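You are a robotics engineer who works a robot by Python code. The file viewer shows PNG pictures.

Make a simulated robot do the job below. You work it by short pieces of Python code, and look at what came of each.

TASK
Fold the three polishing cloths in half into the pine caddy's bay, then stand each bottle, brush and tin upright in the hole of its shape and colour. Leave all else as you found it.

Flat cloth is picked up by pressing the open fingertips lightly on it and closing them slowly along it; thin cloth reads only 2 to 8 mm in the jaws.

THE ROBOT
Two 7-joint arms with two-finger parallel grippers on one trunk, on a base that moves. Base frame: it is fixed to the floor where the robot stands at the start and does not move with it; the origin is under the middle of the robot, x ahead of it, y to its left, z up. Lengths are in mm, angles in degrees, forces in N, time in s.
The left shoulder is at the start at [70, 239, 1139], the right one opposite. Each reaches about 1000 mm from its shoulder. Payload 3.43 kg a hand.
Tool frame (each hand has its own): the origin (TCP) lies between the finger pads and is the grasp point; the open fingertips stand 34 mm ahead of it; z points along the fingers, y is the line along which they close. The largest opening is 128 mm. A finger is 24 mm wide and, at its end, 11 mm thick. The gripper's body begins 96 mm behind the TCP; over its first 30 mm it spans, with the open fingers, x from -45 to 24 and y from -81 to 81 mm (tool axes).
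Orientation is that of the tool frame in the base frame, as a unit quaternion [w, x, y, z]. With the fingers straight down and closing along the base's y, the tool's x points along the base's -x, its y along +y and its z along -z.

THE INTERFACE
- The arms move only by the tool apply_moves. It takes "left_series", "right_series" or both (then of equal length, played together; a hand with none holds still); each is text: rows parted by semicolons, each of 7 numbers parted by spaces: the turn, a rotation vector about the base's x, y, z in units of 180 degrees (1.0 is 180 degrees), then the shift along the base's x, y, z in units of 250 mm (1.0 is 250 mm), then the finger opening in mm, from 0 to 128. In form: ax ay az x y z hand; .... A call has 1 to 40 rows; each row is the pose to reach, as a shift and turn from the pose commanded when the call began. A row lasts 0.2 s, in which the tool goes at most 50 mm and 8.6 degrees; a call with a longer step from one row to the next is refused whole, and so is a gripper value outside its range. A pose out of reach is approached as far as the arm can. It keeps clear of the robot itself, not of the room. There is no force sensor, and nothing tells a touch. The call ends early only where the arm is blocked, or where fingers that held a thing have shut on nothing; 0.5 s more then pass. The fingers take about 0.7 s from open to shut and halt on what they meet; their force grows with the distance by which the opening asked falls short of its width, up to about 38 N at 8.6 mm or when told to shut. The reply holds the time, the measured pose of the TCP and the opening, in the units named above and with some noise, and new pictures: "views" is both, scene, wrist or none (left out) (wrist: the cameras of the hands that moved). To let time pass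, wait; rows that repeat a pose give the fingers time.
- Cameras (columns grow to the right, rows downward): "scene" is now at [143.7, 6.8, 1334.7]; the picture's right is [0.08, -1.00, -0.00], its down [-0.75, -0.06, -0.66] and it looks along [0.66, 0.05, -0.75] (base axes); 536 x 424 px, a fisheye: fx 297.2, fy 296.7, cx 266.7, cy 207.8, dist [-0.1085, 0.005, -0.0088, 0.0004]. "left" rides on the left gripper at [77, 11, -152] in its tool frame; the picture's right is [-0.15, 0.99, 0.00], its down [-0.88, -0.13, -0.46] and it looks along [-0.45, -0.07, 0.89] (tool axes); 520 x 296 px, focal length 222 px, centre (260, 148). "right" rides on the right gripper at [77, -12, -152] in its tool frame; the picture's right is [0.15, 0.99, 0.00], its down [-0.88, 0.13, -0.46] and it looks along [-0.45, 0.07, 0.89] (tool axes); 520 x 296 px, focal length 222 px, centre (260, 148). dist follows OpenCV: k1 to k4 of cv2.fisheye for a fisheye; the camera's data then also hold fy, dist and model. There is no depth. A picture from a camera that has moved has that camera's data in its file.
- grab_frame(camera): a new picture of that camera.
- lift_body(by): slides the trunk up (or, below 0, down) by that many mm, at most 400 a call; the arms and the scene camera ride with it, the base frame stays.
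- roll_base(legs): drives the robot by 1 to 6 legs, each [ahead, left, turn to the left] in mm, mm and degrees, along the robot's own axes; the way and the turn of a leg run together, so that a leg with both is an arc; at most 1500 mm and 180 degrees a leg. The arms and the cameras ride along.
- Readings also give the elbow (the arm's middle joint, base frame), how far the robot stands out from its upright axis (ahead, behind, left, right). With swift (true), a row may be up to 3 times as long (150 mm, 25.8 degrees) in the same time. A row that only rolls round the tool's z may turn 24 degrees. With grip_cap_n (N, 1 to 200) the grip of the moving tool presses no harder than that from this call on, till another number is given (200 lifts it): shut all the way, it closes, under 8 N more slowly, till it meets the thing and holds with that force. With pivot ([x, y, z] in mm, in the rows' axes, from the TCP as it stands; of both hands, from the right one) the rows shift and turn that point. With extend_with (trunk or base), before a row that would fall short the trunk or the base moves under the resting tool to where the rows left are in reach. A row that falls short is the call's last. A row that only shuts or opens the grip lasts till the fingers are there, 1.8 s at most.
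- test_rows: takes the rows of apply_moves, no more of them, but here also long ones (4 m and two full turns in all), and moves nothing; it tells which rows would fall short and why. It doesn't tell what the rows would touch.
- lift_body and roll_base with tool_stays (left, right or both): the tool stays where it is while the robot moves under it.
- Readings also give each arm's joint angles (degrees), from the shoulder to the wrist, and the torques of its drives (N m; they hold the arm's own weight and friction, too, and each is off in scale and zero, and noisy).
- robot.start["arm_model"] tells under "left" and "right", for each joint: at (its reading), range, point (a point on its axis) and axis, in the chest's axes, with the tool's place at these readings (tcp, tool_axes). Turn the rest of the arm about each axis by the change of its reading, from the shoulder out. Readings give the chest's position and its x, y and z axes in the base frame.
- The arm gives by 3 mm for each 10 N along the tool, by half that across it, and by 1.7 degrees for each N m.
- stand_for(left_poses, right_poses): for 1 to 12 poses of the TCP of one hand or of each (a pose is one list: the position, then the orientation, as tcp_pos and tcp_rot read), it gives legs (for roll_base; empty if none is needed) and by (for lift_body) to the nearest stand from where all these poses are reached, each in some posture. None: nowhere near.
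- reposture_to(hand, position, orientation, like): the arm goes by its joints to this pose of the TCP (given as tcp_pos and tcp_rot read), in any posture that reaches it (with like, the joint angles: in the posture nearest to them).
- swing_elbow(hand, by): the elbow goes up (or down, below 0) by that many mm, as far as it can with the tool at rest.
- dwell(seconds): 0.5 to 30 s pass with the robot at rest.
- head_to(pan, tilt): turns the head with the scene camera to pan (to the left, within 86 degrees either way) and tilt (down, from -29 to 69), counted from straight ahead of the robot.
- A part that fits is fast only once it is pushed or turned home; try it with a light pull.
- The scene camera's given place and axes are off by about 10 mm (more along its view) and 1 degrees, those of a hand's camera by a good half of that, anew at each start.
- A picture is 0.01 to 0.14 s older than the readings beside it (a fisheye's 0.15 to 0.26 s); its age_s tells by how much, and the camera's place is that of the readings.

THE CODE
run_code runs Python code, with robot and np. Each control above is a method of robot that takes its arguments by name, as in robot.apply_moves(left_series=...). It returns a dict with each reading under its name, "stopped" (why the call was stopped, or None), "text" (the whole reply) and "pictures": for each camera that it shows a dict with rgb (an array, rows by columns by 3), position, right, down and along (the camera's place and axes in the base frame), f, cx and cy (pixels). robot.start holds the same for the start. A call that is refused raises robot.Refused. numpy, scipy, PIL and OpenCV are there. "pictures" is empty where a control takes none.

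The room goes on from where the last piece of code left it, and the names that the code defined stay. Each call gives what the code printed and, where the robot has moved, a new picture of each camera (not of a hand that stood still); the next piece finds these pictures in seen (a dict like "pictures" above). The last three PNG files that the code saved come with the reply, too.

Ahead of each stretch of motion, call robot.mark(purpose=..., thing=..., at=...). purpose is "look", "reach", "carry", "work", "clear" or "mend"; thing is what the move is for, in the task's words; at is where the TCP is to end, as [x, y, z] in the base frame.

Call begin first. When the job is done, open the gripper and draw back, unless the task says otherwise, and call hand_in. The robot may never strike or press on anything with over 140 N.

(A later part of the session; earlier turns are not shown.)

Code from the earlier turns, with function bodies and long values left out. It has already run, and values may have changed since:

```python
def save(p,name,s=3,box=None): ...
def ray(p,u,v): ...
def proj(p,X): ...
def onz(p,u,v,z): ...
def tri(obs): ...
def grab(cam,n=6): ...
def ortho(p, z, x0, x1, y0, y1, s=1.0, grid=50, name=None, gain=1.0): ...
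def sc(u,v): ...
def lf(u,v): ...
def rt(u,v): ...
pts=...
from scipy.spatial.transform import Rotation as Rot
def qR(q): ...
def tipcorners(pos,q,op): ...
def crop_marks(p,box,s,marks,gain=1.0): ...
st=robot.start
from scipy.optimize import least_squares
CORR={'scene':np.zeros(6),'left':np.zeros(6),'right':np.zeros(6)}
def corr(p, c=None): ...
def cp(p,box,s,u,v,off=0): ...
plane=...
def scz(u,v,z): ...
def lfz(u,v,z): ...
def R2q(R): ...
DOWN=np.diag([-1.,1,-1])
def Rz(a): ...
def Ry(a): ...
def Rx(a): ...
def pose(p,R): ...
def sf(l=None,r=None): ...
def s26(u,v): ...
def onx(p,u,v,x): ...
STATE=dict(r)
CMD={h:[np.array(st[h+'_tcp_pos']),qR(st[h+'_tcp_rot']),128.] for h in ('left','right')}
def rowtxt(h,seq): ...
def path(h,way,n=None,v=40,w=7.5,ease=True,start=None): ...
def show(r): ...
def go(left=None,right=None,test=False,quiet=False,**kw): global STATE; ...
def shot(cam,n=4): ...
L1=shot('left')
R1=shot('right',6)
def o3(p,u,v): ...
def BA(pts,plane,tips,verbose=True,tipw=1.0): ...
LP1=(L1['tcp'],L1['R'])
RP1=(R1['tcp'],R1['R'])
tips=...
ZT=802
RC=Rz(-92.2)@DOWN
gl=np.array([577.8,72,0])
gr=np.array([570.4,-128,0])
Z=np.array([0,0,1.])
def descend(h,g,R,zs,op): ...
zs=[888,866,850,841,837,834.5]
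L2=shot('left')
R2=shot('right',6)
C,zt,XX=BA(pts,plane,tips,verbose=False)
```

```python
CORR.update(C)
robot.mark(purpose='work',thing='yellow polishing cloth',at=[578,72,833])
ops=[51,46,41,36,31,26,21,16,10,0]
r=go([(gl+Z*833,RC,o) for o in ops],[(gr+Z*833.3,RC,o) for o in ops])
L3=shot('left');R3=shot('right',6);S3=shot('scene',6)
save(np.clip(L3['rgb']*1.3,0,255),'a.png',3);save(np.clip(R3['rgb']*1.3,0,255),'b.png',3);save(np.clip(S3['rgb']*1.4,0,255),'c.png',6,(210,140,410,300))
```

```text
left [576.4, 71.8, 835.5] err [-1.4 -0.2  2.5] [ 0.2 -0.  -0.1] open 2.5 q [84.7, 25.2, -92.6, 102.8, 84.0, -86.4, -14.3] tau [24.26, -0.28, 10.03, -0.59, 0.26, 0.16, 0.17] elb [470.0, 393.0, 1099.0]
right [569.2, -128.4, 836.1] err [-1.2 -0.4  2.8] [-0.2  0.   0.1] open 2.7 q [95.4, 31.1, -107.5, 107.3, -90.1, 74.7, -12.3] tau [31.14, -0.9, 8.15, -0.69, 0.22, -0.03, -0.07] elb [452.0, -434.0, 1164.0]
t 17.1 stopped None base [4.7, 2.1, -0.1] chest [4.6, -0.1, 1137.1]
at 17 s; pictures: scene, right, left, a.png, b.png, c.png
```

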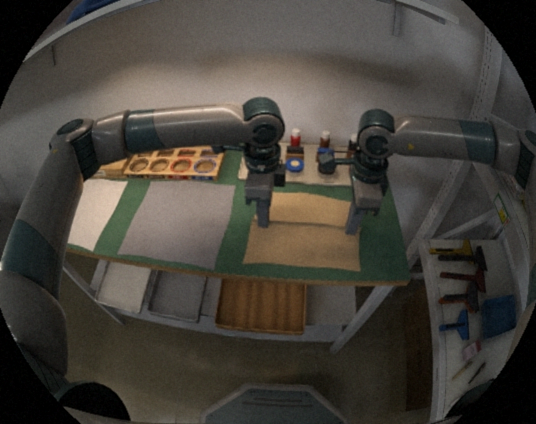

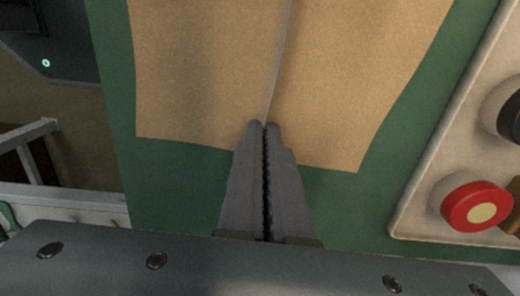

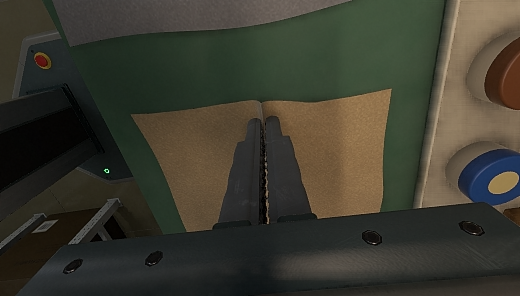

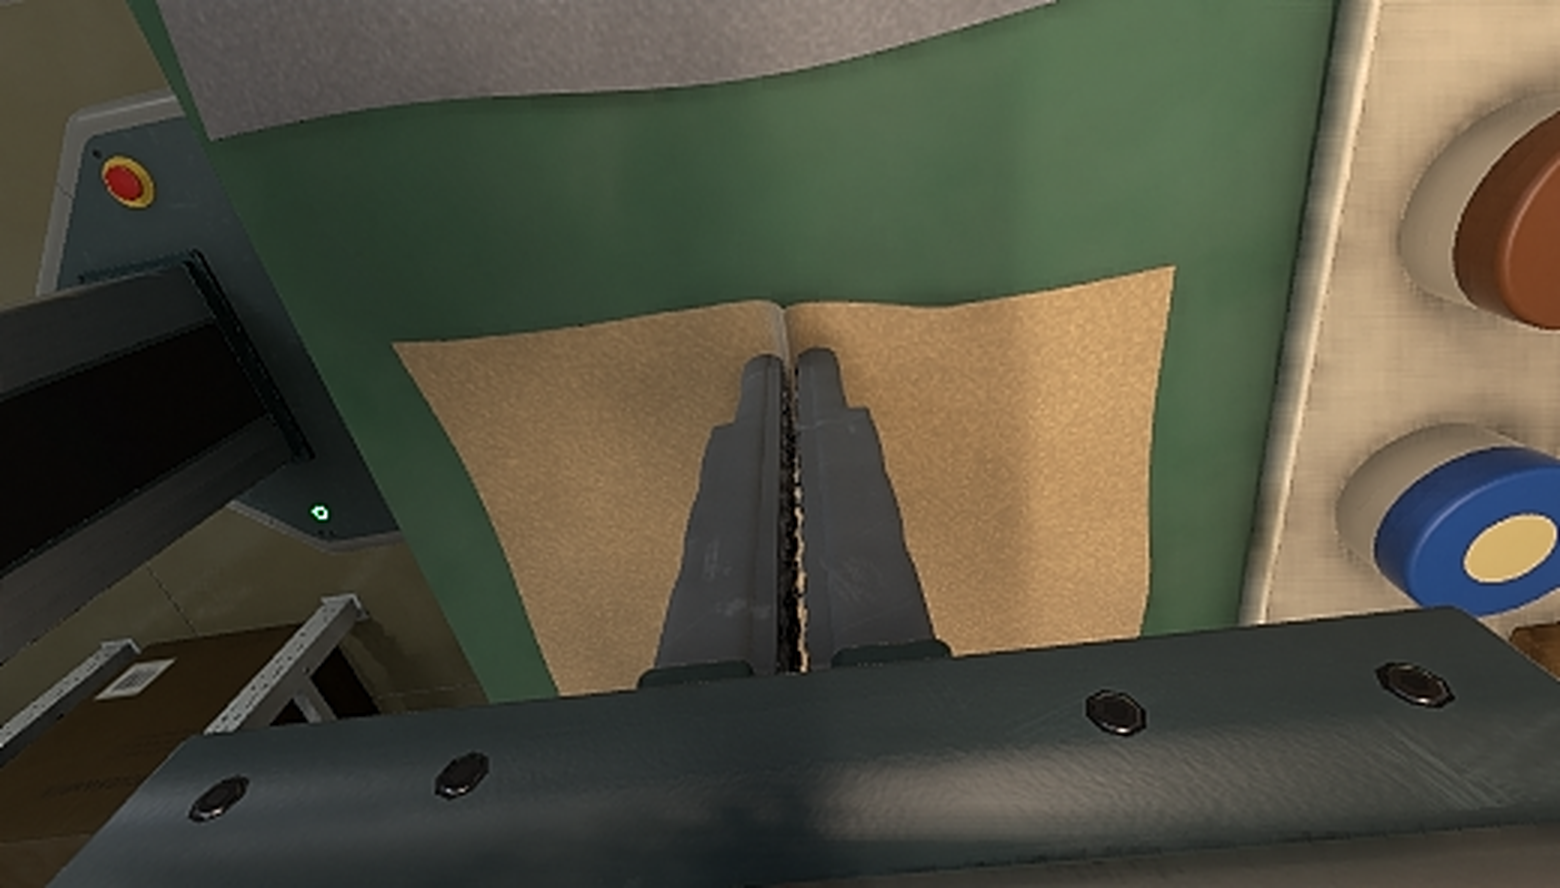

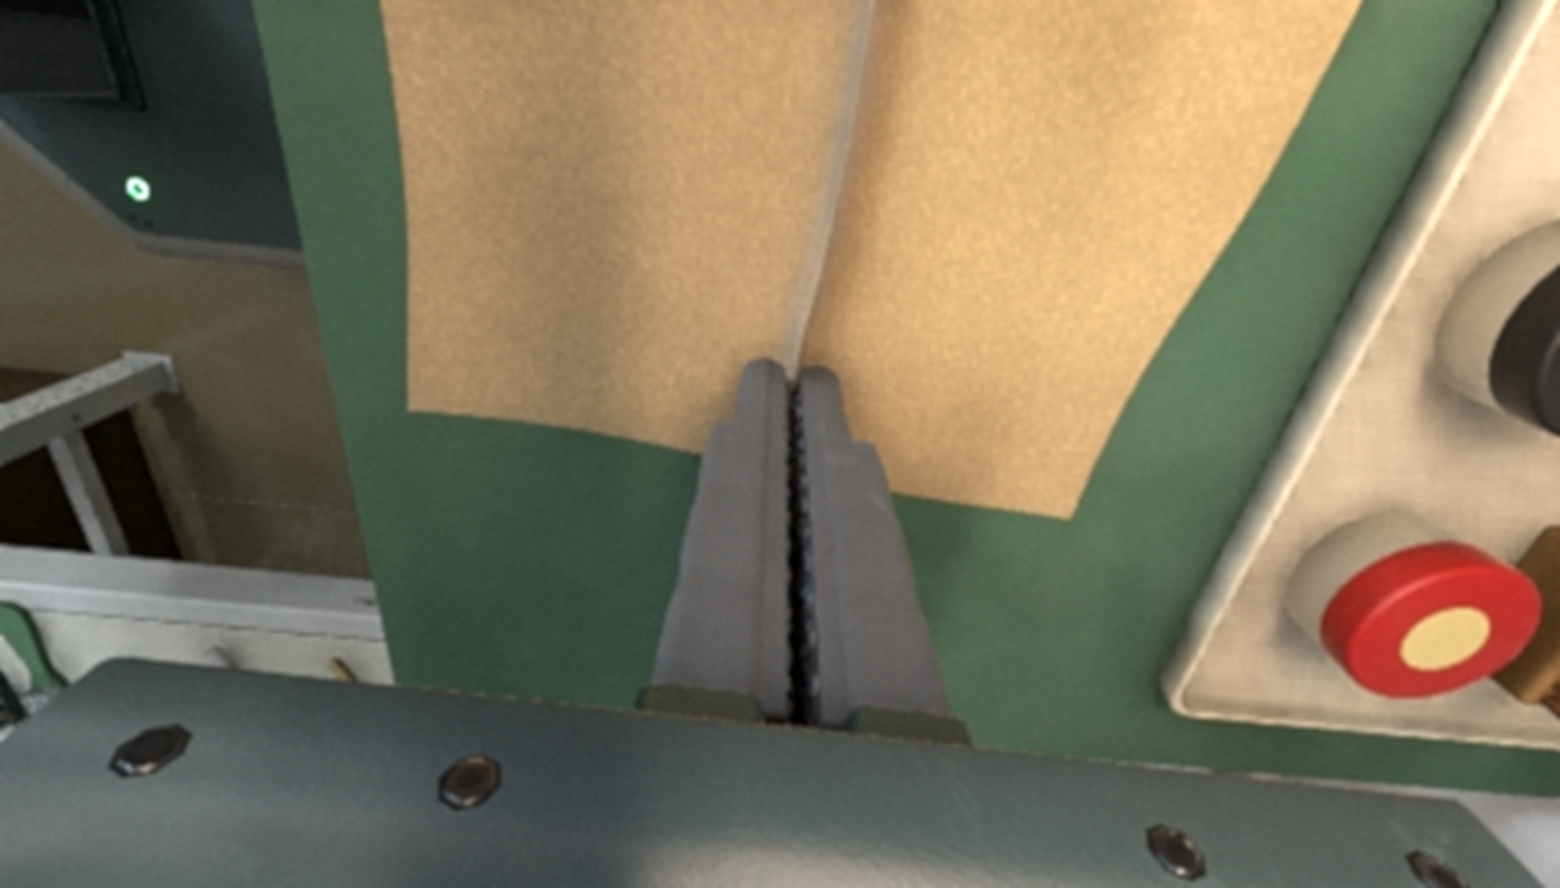

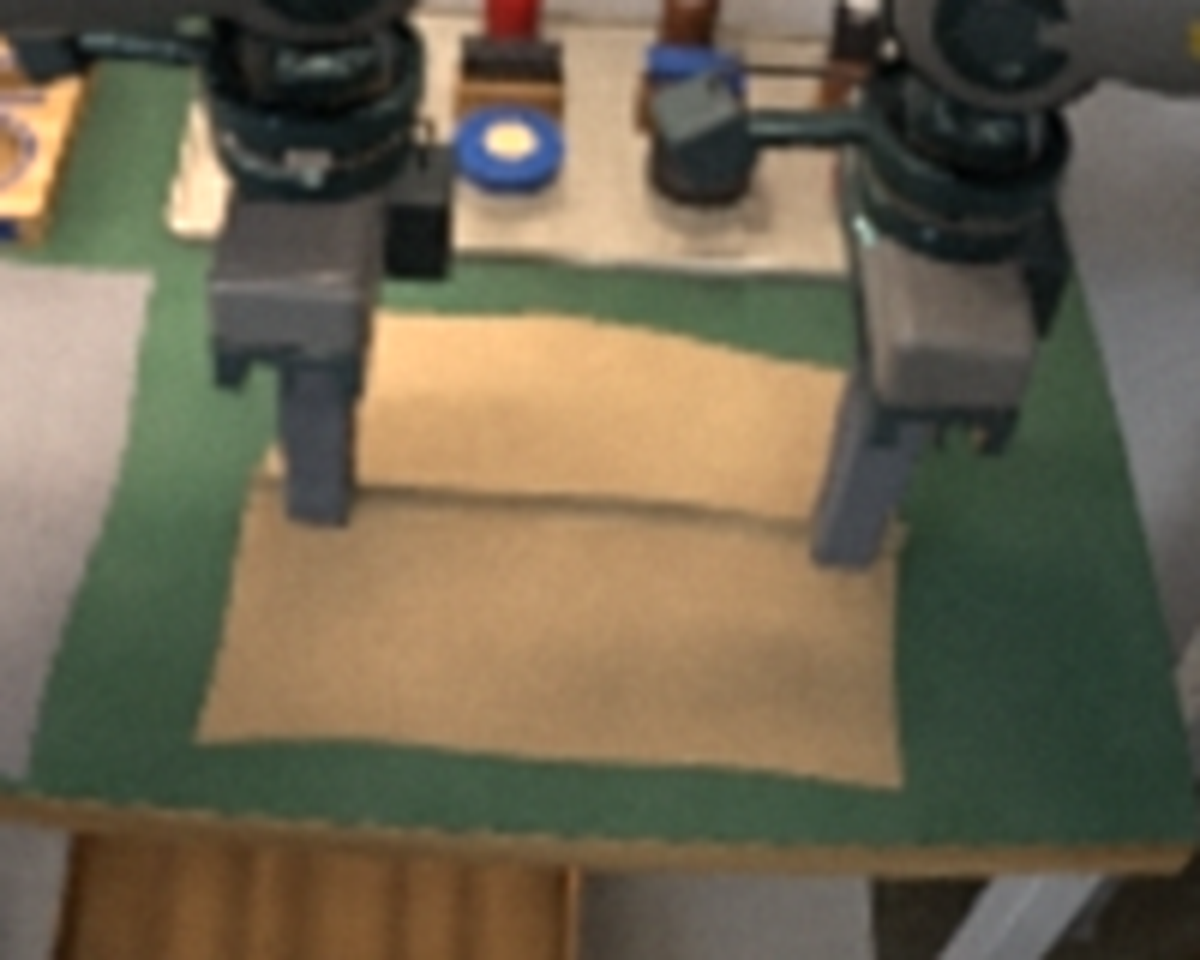

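```python
for p,u,v in [o3(L3,392,342),o3(L3,1176,266),o3(R3,408,409),o3(R3,1071,519)]: print(onz(corr(p),u,v,ZT).round(1))
robot.mark(purpose='carry',thing='yellow polishing cloth',at=[578,72,972])
r=go(path('left',[(gl+Z*972,RC,0)],n=8),path('right',[(gr+Z*972,RC,0)],n=8))
L4=shot('left');R4=shot('right',6);S4=shot('scene',6)
save(np.clip(L4['rgb']*1.3,0,255),'a.png',2);save(np.clip(R4['rgb']*1.3,0,255),'b.png',2);save(np.clip(S4['rgb']*1.4,0,255),'c.png',6,(210,120,410,300))
```

```text
[467.8 106.1 802. ]
[682.8  88.5 802. ]
[ 462.  -142.8  802. ]
[ 661.7 -158.1  802. ]
left [576.8, 72.1, 972.8] err [-1.   0.1  0.8] [ 0.2 -0.  -0.1] open 2.5 q [96.1, 25.3, -86.7, 102.7, 96.4, -94.5, -14.4] tau [26.03, -0.8, 11.28, -3.24, 0.17, -0.06, 0.22] elb [469.0, 393.0, 1182.0]
right [569.3, -128.3, 972.7] err [-1.1 -0.3  0.7] [ 0.   0.  -0.1] open 2.5 q [106.7, 32.1, -101.1, 107.2, -77.4, 83.9, -14.7] tau [34.2, -1.85, 9.69, -1.78, 0.36, 0.14, -0.05] elb [436.0, -440.0, 1240.0]
t 19.3 stopped None base [4.7, 2.1, -0.1] chest [5.3, -0.2, 1136.7]
at 20 s; pictures: scene, right, left, a.png, b.png, c.png
```

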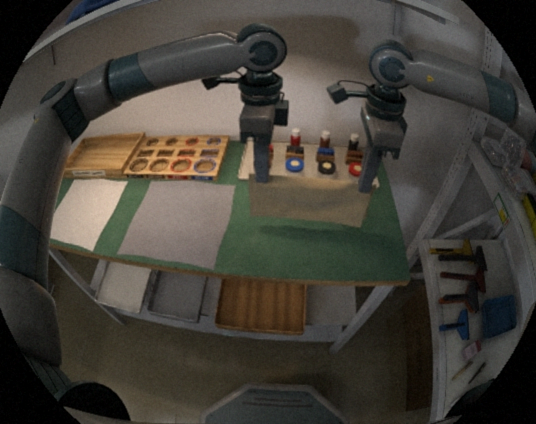

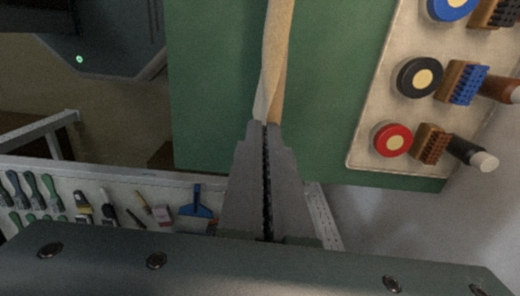

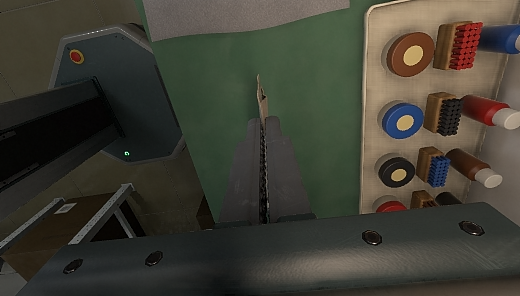

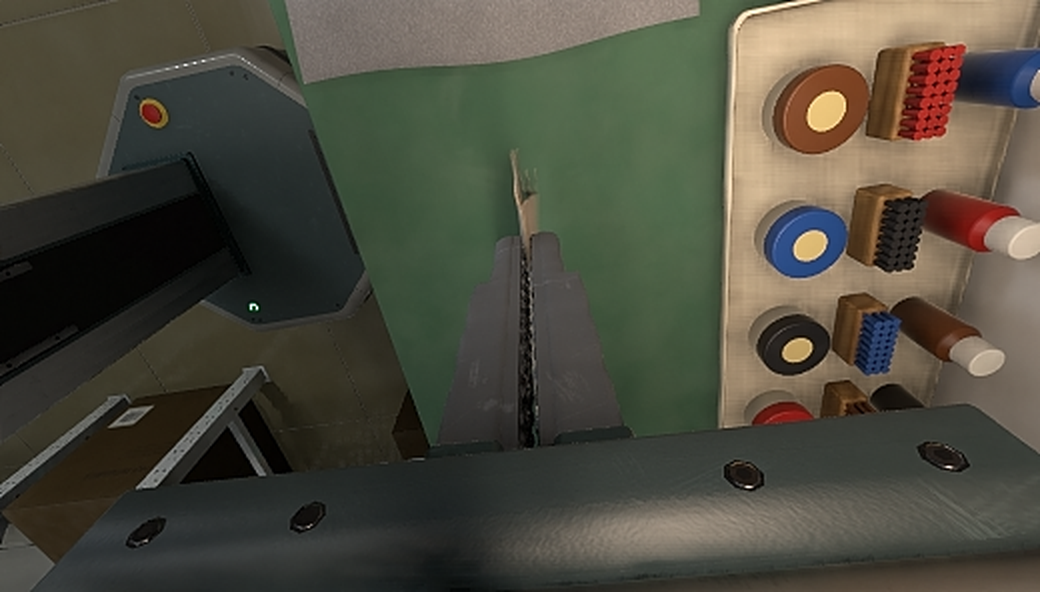

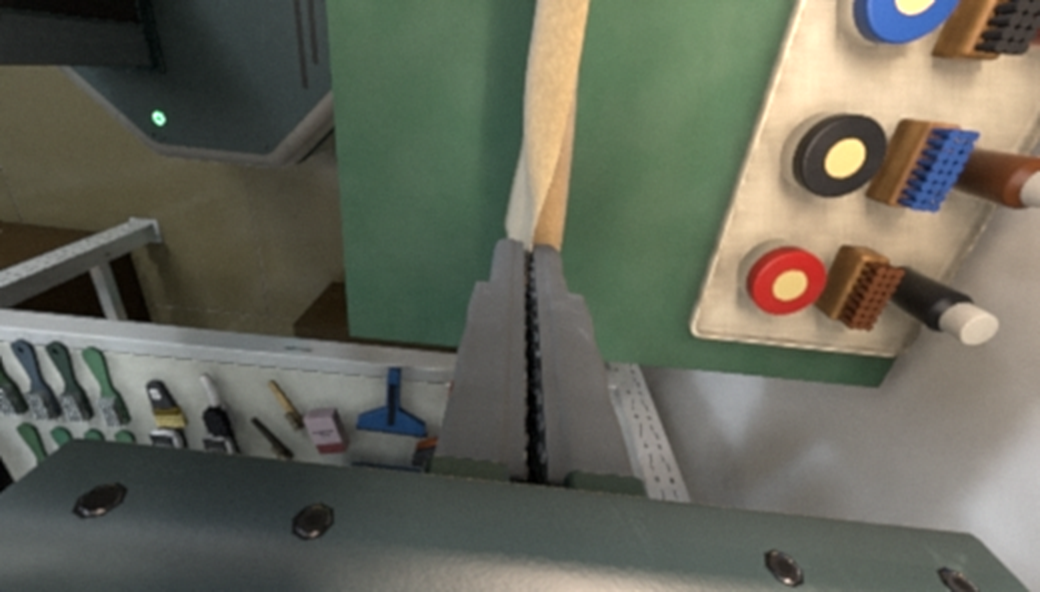

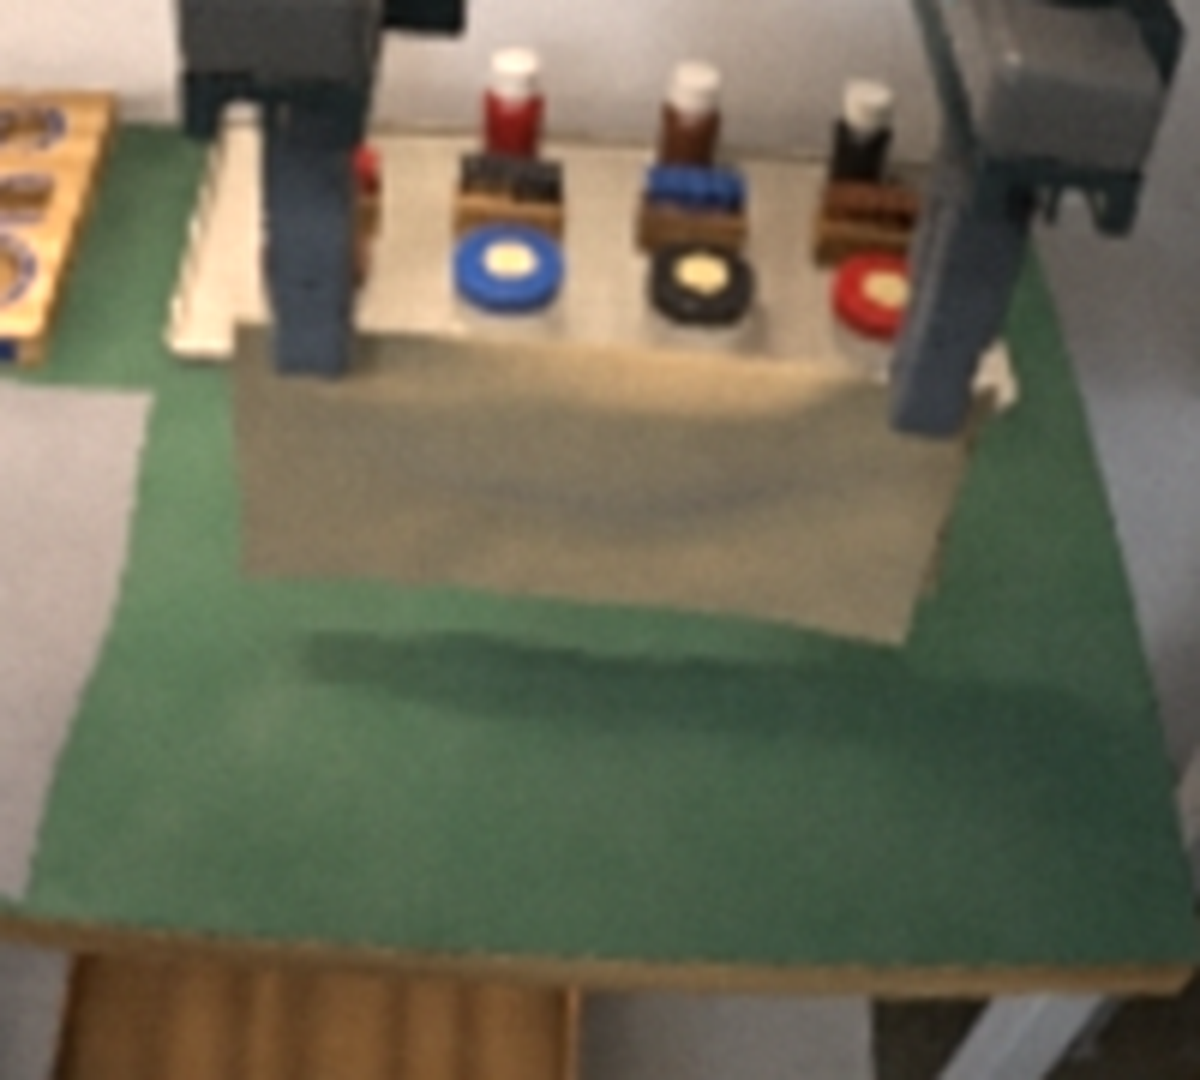

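```python
def tilt(R,a): return Ry(-a)@R      # fingers lean forward by a
def tcp_from_tip(tip,R): return np.asarray(tip,float)-34*R[:,2]
RB=Rz(-90)@DOWN
def chk(bx,by):
    off=np.array([bx,by,0.]); P_=lambda p,R: pose(np.asarray(p,float)-off,R)
    def two(x,y,z,t):
        R=tilt(RB,t); return P_(tcp_from_tip([x,y+100,z],R),R),P_(tcp_from_tip([x,y-100,z],R),R)
    S=[two(880,654,950,35),two(880,654,915,35),two(770,654,815,25),two(577,613,802,0),two(575,284,802,0),two(575,284,940,10)]
    print(bx,by,'cloths',robot.stand_for(left_poses=[a for a,b in S],right_poses=[b for a,b in S])['text'].replace('\n',' '))
    Rt=tilt(DOWN,25)
    print('   items',robot.stand_for(right_poses=[P_(p,Rt) for p in ([850,-167,870],[850,-167,930],[850,462,870],[850,462,930],[750,-167,850],[740,462,850])])['text'].replace('\n',' '))
for b in [(60,450),(90,400),(90,450),(90,500),(110,450)]: chk(*b)
```

```text
60 450 cloths legs: [[75.0, 150.0, 0.0]] by: 0.0
   items legs: [[75.0, -75.0, 0.0], [0.0, 0.0, 15.0]] by: 0.0
90 400 cloths legs: [[75.0, 225.0, 0.0]] by: 0.0
   items legs: [[150.0, 75.0, 0.0]] by: 0.0
90 450 cloths legs: [[75.0, 150.0, 0.0]] by: 0.0
   items legs: [[75.0, 0.0, 0.0], [0.0, 0.0, 15.0]] by: 0.0
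90 500 cloths legs: [[75.0, 75.0, 0.0]] by: 0.0
   items legs: [[150.0, 0.0, 0.0]] by: 0.0
110 450 cloths legs: [[75.0, 150.0, 0.0]] by: 0.0
   items legs: [[0.0, -75.0, 0.0], [0.0, 0.0, 15.0]] by: 0.0
at 20 s; pictures: scene
```

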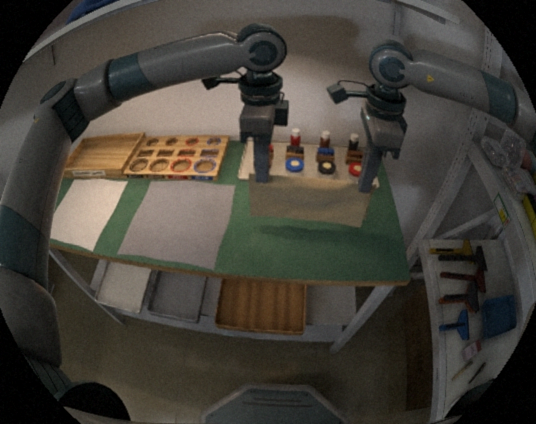

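```python
AM=st['arm_model']
def fk(h,q,full=False):
    m=AM[h]; R=np.eye(3); t=np.zeros(3); P_=[]
    for i in range(7):
        a=np.array(m['axis'][i]); a=a/np.linalg.norm(a); c=np.array(m['point'][i])
        P_.append(R@c+t)
        Ri=Rot.from_rotvec(a*np.radians(q[i]-m['at'][i])).as_matrix()
        t=R@(c-Ri@c)+t; R=R@Ri
    p=R@np.array(m['tcp'])+t; Rt=R@np.array(m['tool_axes']).T
    return (p,Rt,P_) if full else (p,Rt)
for h in ('left','right'):
    p,Rt=fk(h,STATE[h+'_joint angles']); A=np.array(STATE['chest axes']).T
    print(h,(A@p+STATE['chest position']).round(1),STATE[h+'_tcp_pos'])
def ik(h,p,R,chest,q0,yaw=0):
    lo,hi=np.array(AM[h]['range']).T; A=Rz(yaw)
    p=A.T@(np.asarray(p,float)-chest); R=A.T@R
    def f(q):
        a,b=fk(h,q); return np.concatenate([a-p,200*Rot.from_matrix(b@R.T).as_rotvec(),0.01*(q-q0)])
    o=least_squares(f,np.clip(q0,lo+1,hi-1),bounds=(lo,hi)); a,b,P_=fk(h,o.x,True)
    return o.x,np.linalg.norm(o.fun[:6]),P_
ql=np.array(STATE['left_joint angles']); qr=np.array(STATE['right_joint angles'])
def chk2(bx,by,yaw=0):
    ch=np.array([bx+5,by,1137.]); print('stand',bx,by)
    for x,y,z,t in [(880,654,950,35),(880,654,915,35),(770,654,815,25),(577,613,802,0),(575,284,802,0),(575,284,940,10)]:
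        R=tilt(RB,t); s=''
        for h,q0,dy in (('left',ql,100),('right',qr,-100)):
            p=tcp_from_tip([x,y+dy,z],R); q,e,P_=ik(h,p,R,ch,q0,yaw)
            s+=' %s %s e%.0f '%(h[0],q.round().astype(int),e)
        print((x,y,z,t),s)
    for p in ([850,-167,870],[850,-167,930],[850,462,870],[850,462,930],[750,-167,850],[740,462,850]):
        q,e,P_=ik('right',p,tilt(DOWN,25),ch,qr,yaw); print(p,q.round().astype(int),round(e))
chk2(100,450); chk2(110,560)
```

```text
left [572.9  72.  975.8] [576.8, 72.1, 972.8]
right [ 565.7 -128.6  975.9] [569.3, -128.3, 972.7]
stand 100 450
(880, 654, 950, 35)  l [ 94  48 -91  97  65 -70 -36] e0  r [ 104   -1 -107   74 -107   69   -9] e0 
(880, 654, 915, 35)  l [ 91  48 -92  97  62 -67 -35] e0  r [ 101   -1 -108   74 -110   68   -7] e0 
(770, 654, 815, 25)  l [ 84  54 -94 110  61 -70 -28] e0  r [  94    1 -108   88 -111   72    4] e0 
(577, 613, 802, 0)  l [ 84  55 -94 126  82 -85 -18] e0  r [  94    7 -105  107  -91   75   10] e0 
(575, 284, 802, 0)  l [ 84   9 -94 107  83 -87   9] e0  r [  97   54 -110  126  -96   76  -17] e0 
(575, 284, 940, 10)  l [ 98   8 -87 114  89 -93  17] e0  r [ 110   58 -102  135  -88   84  -14] e0 
[850, -167, 870] [  91   60 -101   65  -90   55 -172] 11
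[850, -167, 930] [  96   61 -100   66  -90   61 -172] 11
[850, 462, 870] [  99    8 -115   79 -102   62 -102] 0
[850, 462, 930] [ 103    9 -111   80  -98   66 -105] 0
[750, -167, 850] [  95   73 -109   84  -92   52 -168] 0
[740, 462, 850] [ 102   10 -118  102 -110   64  -81] 0
stand 110 560
(880, 654, 950, 35)  l [ 94  38 -91 100  62 -75 -24] e0  r [ 104   14 -106   89 -111   70   -8] e0 
(880, 654, 915, 35)  l [ 91  38 -93 100  59 -73 -22] e0  r [ 101   14 -107   89 -115   69   -6] e0 
(770, 654, 815, 25)  l [ 84  42 -95 113  58 -77 -14] e0  r [  94   16 -107  102 -116   73    4] e0 
(577, 613, 802, 0)  l [ 83  40 -94 126  81 -87  -3] e0  r [  94   22 -106  120  -94   76    8] e0 
(575, 284, 802, 0)  l [ 84  -6 -94  93  84 -87  10] e0  r [  98   69 -112  124  -95   77  -34] e0 
(575, 284, 940, 10)  l [ 99  -7 -88 100  89 -92  17] e0  r [ 111   74 -101  132  -88   87  -32] e0 
[850, -167, 870] [  95   63 -111   60  -90   48 -172] 47
[850, -167, 930] [ 101   64 -112   61  -90   53 -172] 49
[850, 462, 870] [ 101   21 -117   90 -105   59 -104] 0
[850, 462, 930] [ 105   22 -112   91 -101   64 -107] 0
[750, -167, 850] [ 104   75 -123   75  -90   46 -172] 30
[740, 462, 850] [ 104   24 -121  112 -115   62  -83] 0
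at 20 s; pictures: none, as the robot has not moved
```

```python
def chk3(bx,by):
    off=np.array([bx,by,0.]); P_=lambda p,R: pose(np.asarray(p,float)-off,R)
    for x,y,z,t in [(880,654,950,35),(880,654,915,35),(770,654,815,25),(577,613,802,0),(575,284,802,0),(575,284,940,10)]:
        R=tilt(RB,t)
        a=robot.stand_for(left_poses=[P_(tcp_from_tip([x,y+100,z],R),R)])
        b=robot.stand_for(right_poses=[P_(tcp_from_tip([x,y-100,z],R),R)])
        print((bx,by),(x,y,z,t),a['legs'],a['by'],'|',b['legs'],b['by'])
chk3(100,480); chk3(100,540)
```

```text
(100, 480) (880, 654, 950, 35) [] 0.0 | [[0.0, 75.0, 0.0]] 0.0
(100, 480) (880, 654, 915, 35) [] 0.0 | [[0.0, 75.0, 0.0]] 0.0
(100, 480) (770, 654, 815, 25) [] 0.0 | [[0.0, 0.0, 15.0]] 0.0
(100, 480) (577, 613, 802, 0) [] 0.0 | [] 100.0
(100, 480) (575, 284, 802, 0) [] 100.0 | [] 0.0
(100, 480) (575, 284, 940, 10) [] 0.0 | [] 0.0
(100, 540) (880, 654, 950, 35) [] 0.0 | [[0.0, 75.0, 0.0]] 0.0
(100, 540) (880, 654, 915, 35) [] 0.0 | [] 100.0
(100, 540) (770, 654, 815, 25) [] 0.0 | [] 100.0
(100, 540) (577, 613, 802, 0) [] 0.0 | [] 0.0
(100, 540) (575, 284, 802, 0) [] 100.0 | [] 0.0
(100, 540) (575, 284, 940, 10) [] 0.0 | [] 0.0
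at 20 s; pictures: scene
```

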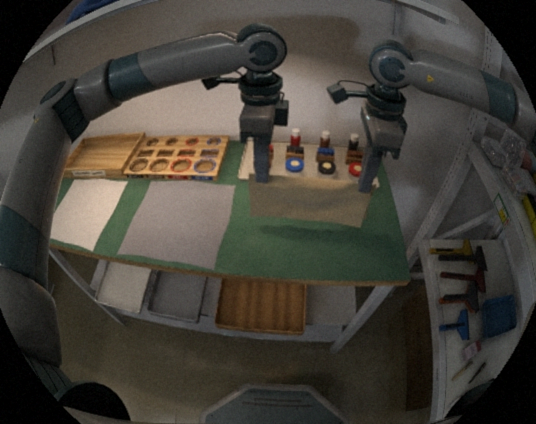

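```python
def chk4(bx,by):
    off=np.array([bx,by,0.]); print('== stand',bx,by)
    for S in ([(700,654,950,20),(880,654,950,35),(880,654,915,35),(770,654,815,25),(700,654,900,20),(577,613,802,0)],[(575,284,870,0),(575,284,802,0),(575,284,940,10)]):
        L=[];Rr=[]
        for x,y,z,t in S:
            R=tilt(RB,t); L.append((tcp_from_tip([x,y+100,z],R)-off,R,0)); Rr.append((tcp_from_tip([x,y-100,z],R)-off,R,0))
        go(L,Rr,test=True)
for b in [(100,450),(100,500),(100,560)]: chk4(*b)
```

```text
== stand 100 450
every row is in reach
every row is in reach
== stand 100 500
every row is in reach
every row is in reach
== stand 100 560
every row is in reach
every row is in reach
at 20 s; pictures: scene
```

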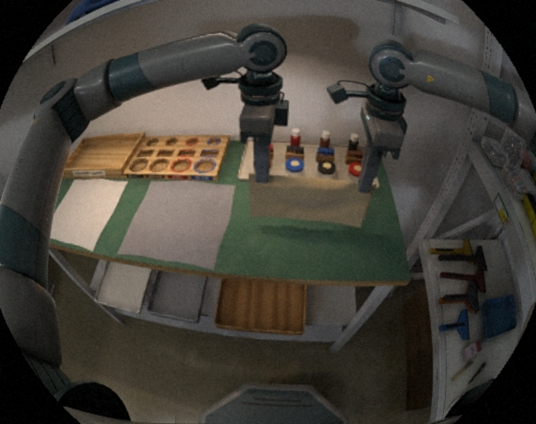

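```python
robot.mark(purpose='carry',thing='yellow polishing cloth',at=[667,572,972])
before=dict(STATE)
r=robot.roll_base(legs=[[88,500,0]]); STATE=r
print(r['text'])
def resync(r,before):
    # the commanded poses ride with the base
    b0=before['robot x, y, heading']; b1=r['robot x, y, heading']; A=Rz(b1[2]-b0[2])
    for h in CMD:
        CMD[h][0]=A@(CMD[h][0]-[b0[0],b0[1],0])+[b1[0],b1[1],0]; CMD[h][1]=A@CMD[h][1]
resync(r,before); show(r)
L5=shot('left');R5=shot('right',6);S5=shot('scene',8)
save(np.clip(L5['rgb']*1.3,0,255),'a.png',3);save(np.clip(R5['rgb']*1.3,0,255),'b.png',3);save(np.clip(S5['rgb']*1.4,0,255),'c.png',4,(110,80,510,330))
```

```text
time: 23.8
left_tcp_pos: [665.1, 570.8, 973.1]
left_tcp_rot: [-0.001, 0.719, 0.695, 0.001]
left_opening: 2.5
left_joint angles: [96.1, 25.2, -86.7, 102.7, 96.4, -94.6, -14.3]
left_joint torques: [25.56, 0.36, 11.09, -1.82, 0.07, 0.05, 0.1]
left_elbow: [557.0, 891.0, 1182.0]
right_tcp_pos: [658.1, 370.8, 972.7]
right_tcp_rot: [0.001, 0.719, 0.695, -0.001]
right_opening: 2.5
right_joint angles: [106.7, 32.0, -101.1, 107.2, -77.4, 84.0, -14.7]
right_joint torques: [33.22, -1.68, 9.58, -1.77, 0.3, 0.07, -0.06]
right_elbow: [526.0, 59.0, 1240.0]
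trunk travel left (down, up): [-617.0, 323.0]
robot x, y, heading: [84.9, 494.7, 0.1]
stands out: [640.0, 300.0, 460.0, 510.0]
chest position: [93.9, 497.5, 1136.7]
chest axes: [[1.0, 0.0024, -0.0046], [-0.0024, 1.0, -0.0001], [0.0046, 0.0001, 1.0]]
head pan, tilt: [5.0, 48.0]
left [665.1, 570.8, 973.1] err [7.3 4.2 1.1] [ 0.2 -0.   0.1] open 2.5 q [96.1, 25.2, -86.7, 102.7, 96.4, -94.6, -14.3] tau [25.56, 0.36, 11.09, -1.82, 0.07, 0.05, 0.1] elb [557.0, 891.0, 1182.0]
right [658.1, 370.8, 972.7] err [7.  4.2 0.7] [-0.2  0.   0.1] open 2.5 q [106.7, 32.0, -101.1, 107.2, -77.4, 84.0, -14.7] tau [33.22, -1.68, 9.58, -1.77, 0.3, 0.07, -0.06] elb [526.0, 59.0, 1240.0]
t 23.8 stopped None base [84.9, 494.7, 0.1] chest [93.9, 497.5, 1136.7]
at 24 s; pictures: scene, right, left, a.png, b.png, c.png
```

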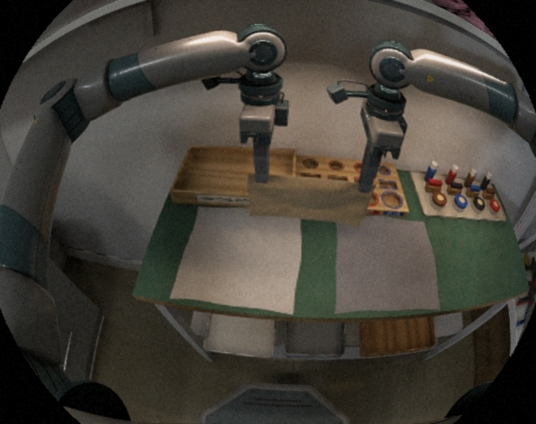

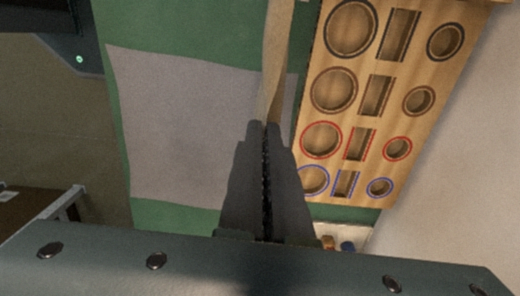

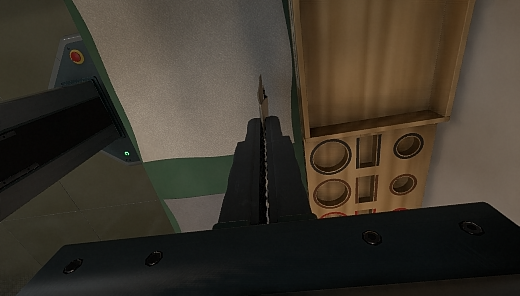

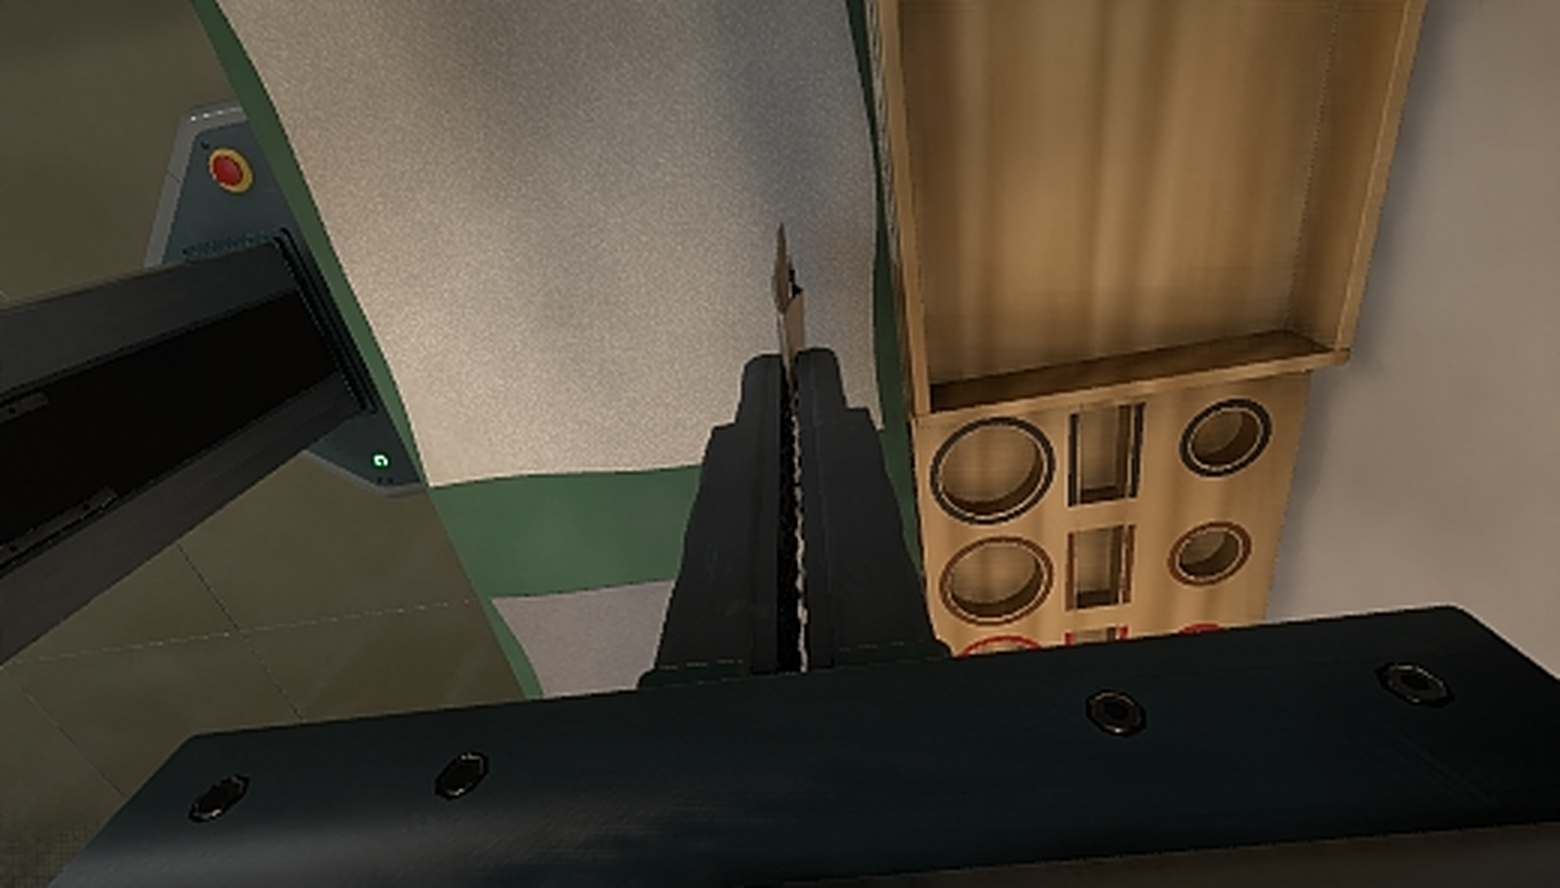

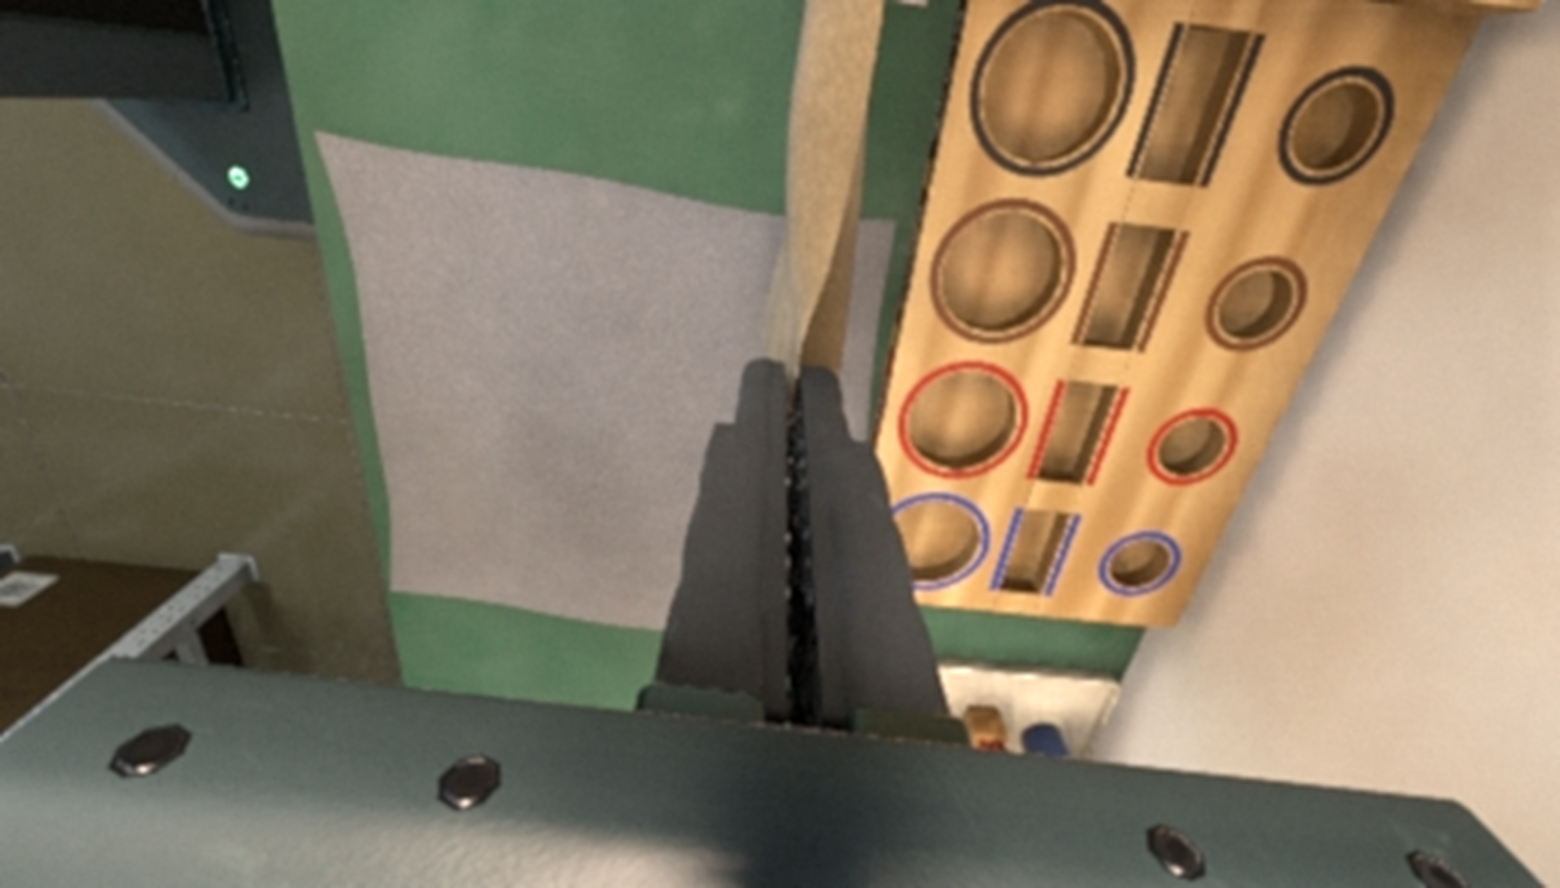

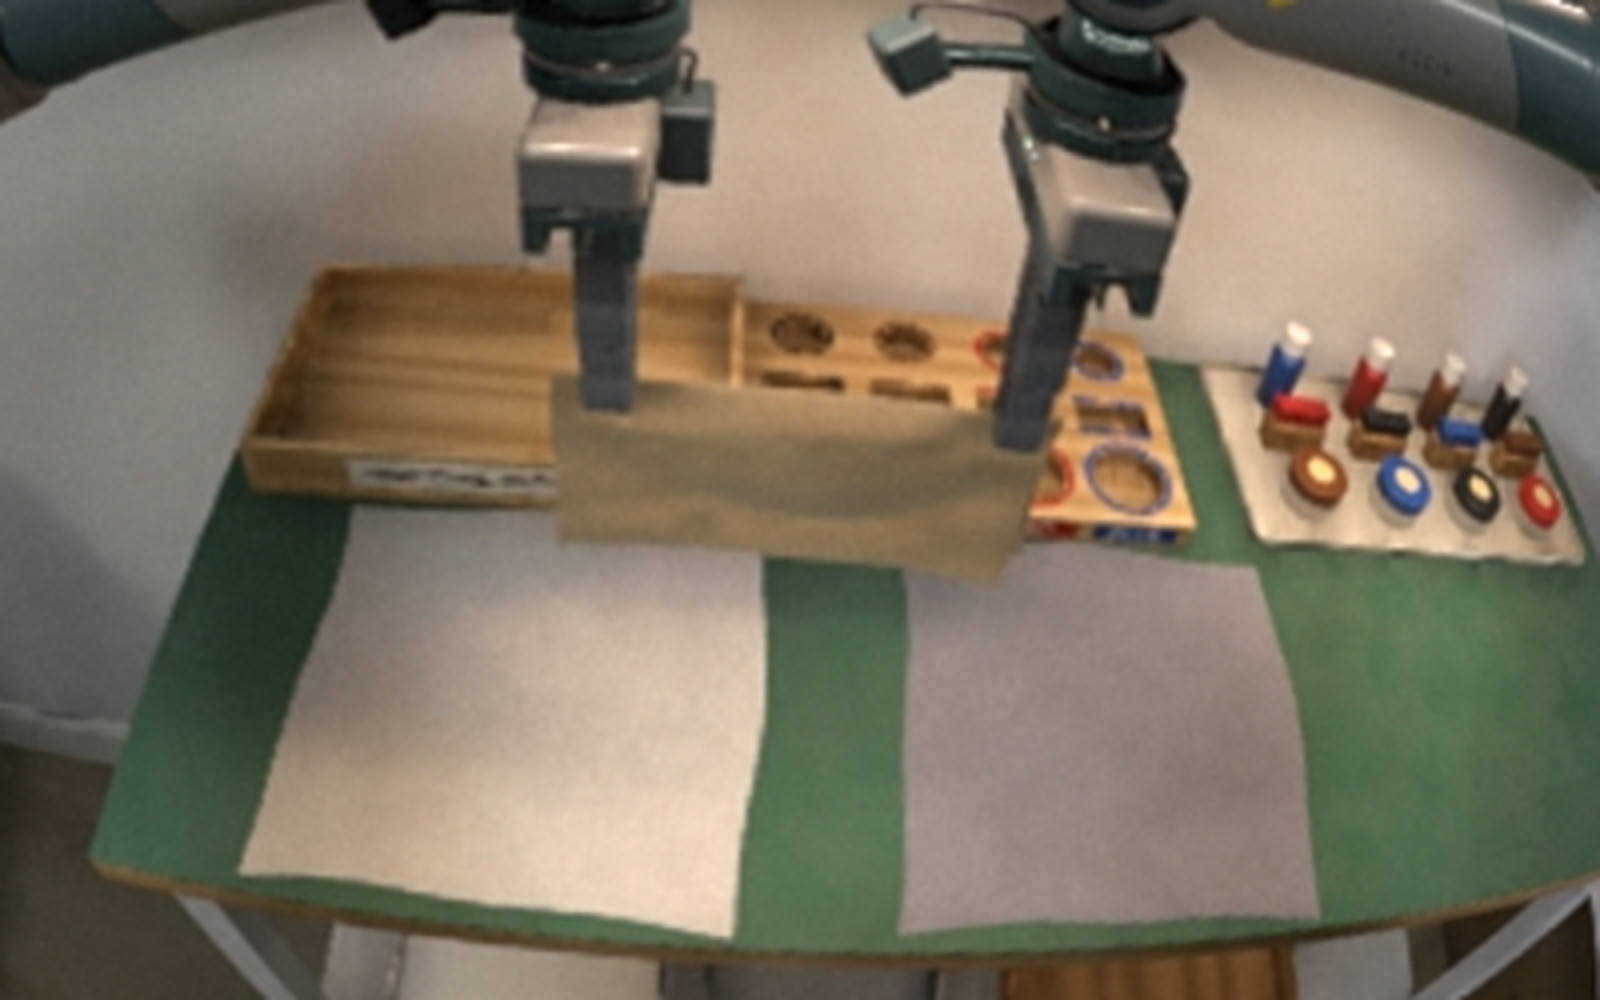

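```python
def meas(h,n=4):
    P_=[];Q=[]
    for i in range(n):
        r=robot.grab_frame(camera=h)
        P_.append(r[h+'_tcp_pos']); Q.append(qR(r[h+'_tcp_rot']))
    return np.mean(P_,0),Rot.from_matrix(Q).mean().as_matrix()
try:
    for h in CMD:
        p,R=meas(h); print(h,p,Rot.from_matrix(R@RB.T).as_rotvec(degrees=True)); CMD[h][0]=p; CMD[h][1]=R
except Exception as e:
    print('err',e)
    for h in CMD: CMD[h][0]=np.array(STATE[h+'_tcp_pos']); CMD[h][1]=qR(STATE[h+'_tcp_rot'])
def s5(u,v): return (S5,110+(u+.5)/4-.5,80+(v+.5)/4-.5)
def Z_(o,z): return onz(corr(o[0]),o[1],o[2],z).round(1)
print('g near-right',XX['g near-right'].round(1),Z_(o3(R5,391,590),802),Z_(s5(1321,919),802))
print('g far-left',XX['g far-left'].round(1),Z_(o3(R5,895,220),802))
print('g near-left',scz(382,610,802),Z_(o3(R5,314,129),802),Z_(o3(L5,493,598),802),Z_(s5(899,935),802))
print('g far-right',XX['g far-right'].round(1),Z_(s5(1256,567),802))
print('w near-right',scz(287,600,802),Z_(o3(L5,430,486),802),Z_(s5(734,937),802))
print('w near-left',scz(82,550,802),Z_(s5(239,873),802)); print('w far-left',scz(207,317,802),Z_(s5(351,506),802))
T=lambda *o: (lambda X,e:(X.round(1),e))(*tri([(corr(p),u,v) for p,u,v in o]))
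print('bay far right outer top',T(o3(L5,1350,362),s5(745,276),sc(447,128)))
print('bay near left outer top',T(s5(243,445),sc(156,272)))
print('bay far left outer top',T(s5(320,267),sc(246,151)))
print('hole blk bottle',T(o3(L5,1226,437),o3(R5,1337,126),lf(1098,556)))
print('hole blk tin',T(o3(L5,992,469),o3(R5,1053,87)))
for z in (836,840): print(z,'inner top',Z_(o3(L5,931,413),z),Z_(o3(L5,1335,350),z),Z_(o3(L5,1408,0),z),Z_(o3(L5,902,0),z),Z_(s5(258,437),z),Z_(s5(328,274),z))
for z in (803,806,810): print(z,'inner floor',Z_(o3(L5,928,385),z),Z_(o3(L5,1287,331),z),Z_(o3(L5,1340,0),z))
```

```text
err 'left_tcp_pos'
g near-right [446.7 162.9 802.3] [446.6 165.8 802. ] [446.3 164.8 802. ]
g far-left [702.5 404.4 802.2] [703.3 405.3 802. ]
g near-left [452.7 410.6 802. ] [452.5 414.4 802. ] [454.6 412.7 802. ] [452.2 414.2 802. ]
g far-right [697.2 155.2 802.1] [698.  156.7 802. ]
w near-right [448.2 489.8 802. ] [449.4 493.6 802. ] [448.9 494.3 802. ]
w near-left [453.3 737.8 802. ] [454.  742.5 802. ]
w far-left [703.6 734.5 802. ] [705.3 737.5 802. ]
bay far right outer top (array([869.7, 513.2, 866.8]), [9.6, 9.6, 10.0])
bay near left outer top (array([725. , 808.7, 834.9]), [2.6, 2.6])
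bay far left outer top (array([909.5, 811.3, 832.1]), [0.4, 0.4])
hole blk bottle (array([864.8, 461.2, 821.8]), [0.7, 0.8, 1.1])
hole blk tin (array([750.7, 462.7, 822.3]), [0.1, 0.1])
836 inner top [720.3 506.1 836. ] [898.6 505.5 836. ] [899.  637.4 836. ] [722.4 669.2 836. ] [727.9 799.4 836. ] [896.4 800.3 836. ]
840 inner top [719.6 508.  840. ] [895.5 507.4 840. ] [895.8 637.4 840. ] [721.8 668.9 840. ] [724.  797.2 840. ] [891.1 798.  840. ]
803 inner floor [725.2 506.  803. ] [899.7 503.7 803. ] [898.6 641.4 803. ]
806 inner floor [724.7 507.3 806. ] [897.6 505.  806. ] [896.5 641.4 806. ]
810 inner floor [724.1 509.  810. ] [894.8 506.8 810. ] [893.6 641.5 810. ]
at 24 s; pictures: none, as the robot has not moved
```

```python
def two(way,half=100.0,**kw):
    """way: (tip x, centre y, tip z, tilt, opening[, yaw]) for both hands"""
    W={'left':[],'right':[]}
    for w in way:
        x,y,z,t,g=w[:5]; yaw=w[5] if len(w)>5 else 0
        R=Rz(yaw)@tilt(RB,t)
        for h,s in (('left',1),('right',-1)):
            W[h].append((tcp_from_tip(np.array([x,y,z])+Rz(yaw)@[0,s*half,0],R),R,g))
    if kw.get('raw'): return W['left'],W['right']
    a=path('left',W['left'],**kw); 
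    kw['n']=max(len(a),len(path('right',W['right'],**kw)))
    return path('left',W['left'],**kw),path('right',W['right'],**kw)
robot.mark(purpose='carry',thing='yellow polishing cloth',at=[754,751,850])
a,b=two([(690,560,958,10,0),(770,645,960,24,0),(845,651,950,33,0),(872,651,930,35,0)],v=28)
print(len(a)); go(a,b,test=True)
r=go(a,b)
L6=shot('left');R6=shot('right',6);S6=shot('scene',8)
save(np.clip(L6['rgb']*1.4,0,255),'a.png',2.5);save(np.clip(R6['rgb']*1.3,0,255),'b.png',2.5);save(np.clip(S6['rgb']*1.5,0,255),'c.png',6,(150,90,350,240))
```

```text
13
every row is in reach
left [852.7, 750.4, 957.6] err [ 0.2 -0.6 -0.3] [0.  0.  0.3] open 2.5 q [90.4, 43.0, -88.2, 98.3, 60.7, -72.6, -30.5] tau [25.94, -0.26, 11.73, -1.5, -0.46, 0.17, 0.18] elb [493.0, 1006.0, 1142.0]
right [852.9, 550.8, 957.3] err [ 0.4 -0.2 -0.6] [ 0.2  0.2 -0.2] open 2.5 q [102.6, 5.9, -106.9, 81.3, -110.8, 68.9, -6.9] tau [38.52, 0.63, 9.14, -2.13, -0.16, -0.08, -0.1] elb [580.0, 246.0, 1223.0]
t 27.7 stopped None base [84.9, 494.7, 0.1] chest [94.1, 498.7, 1138.3]
at 29 s; pictures: scene, right, left, a.png, b.png, c.png
```

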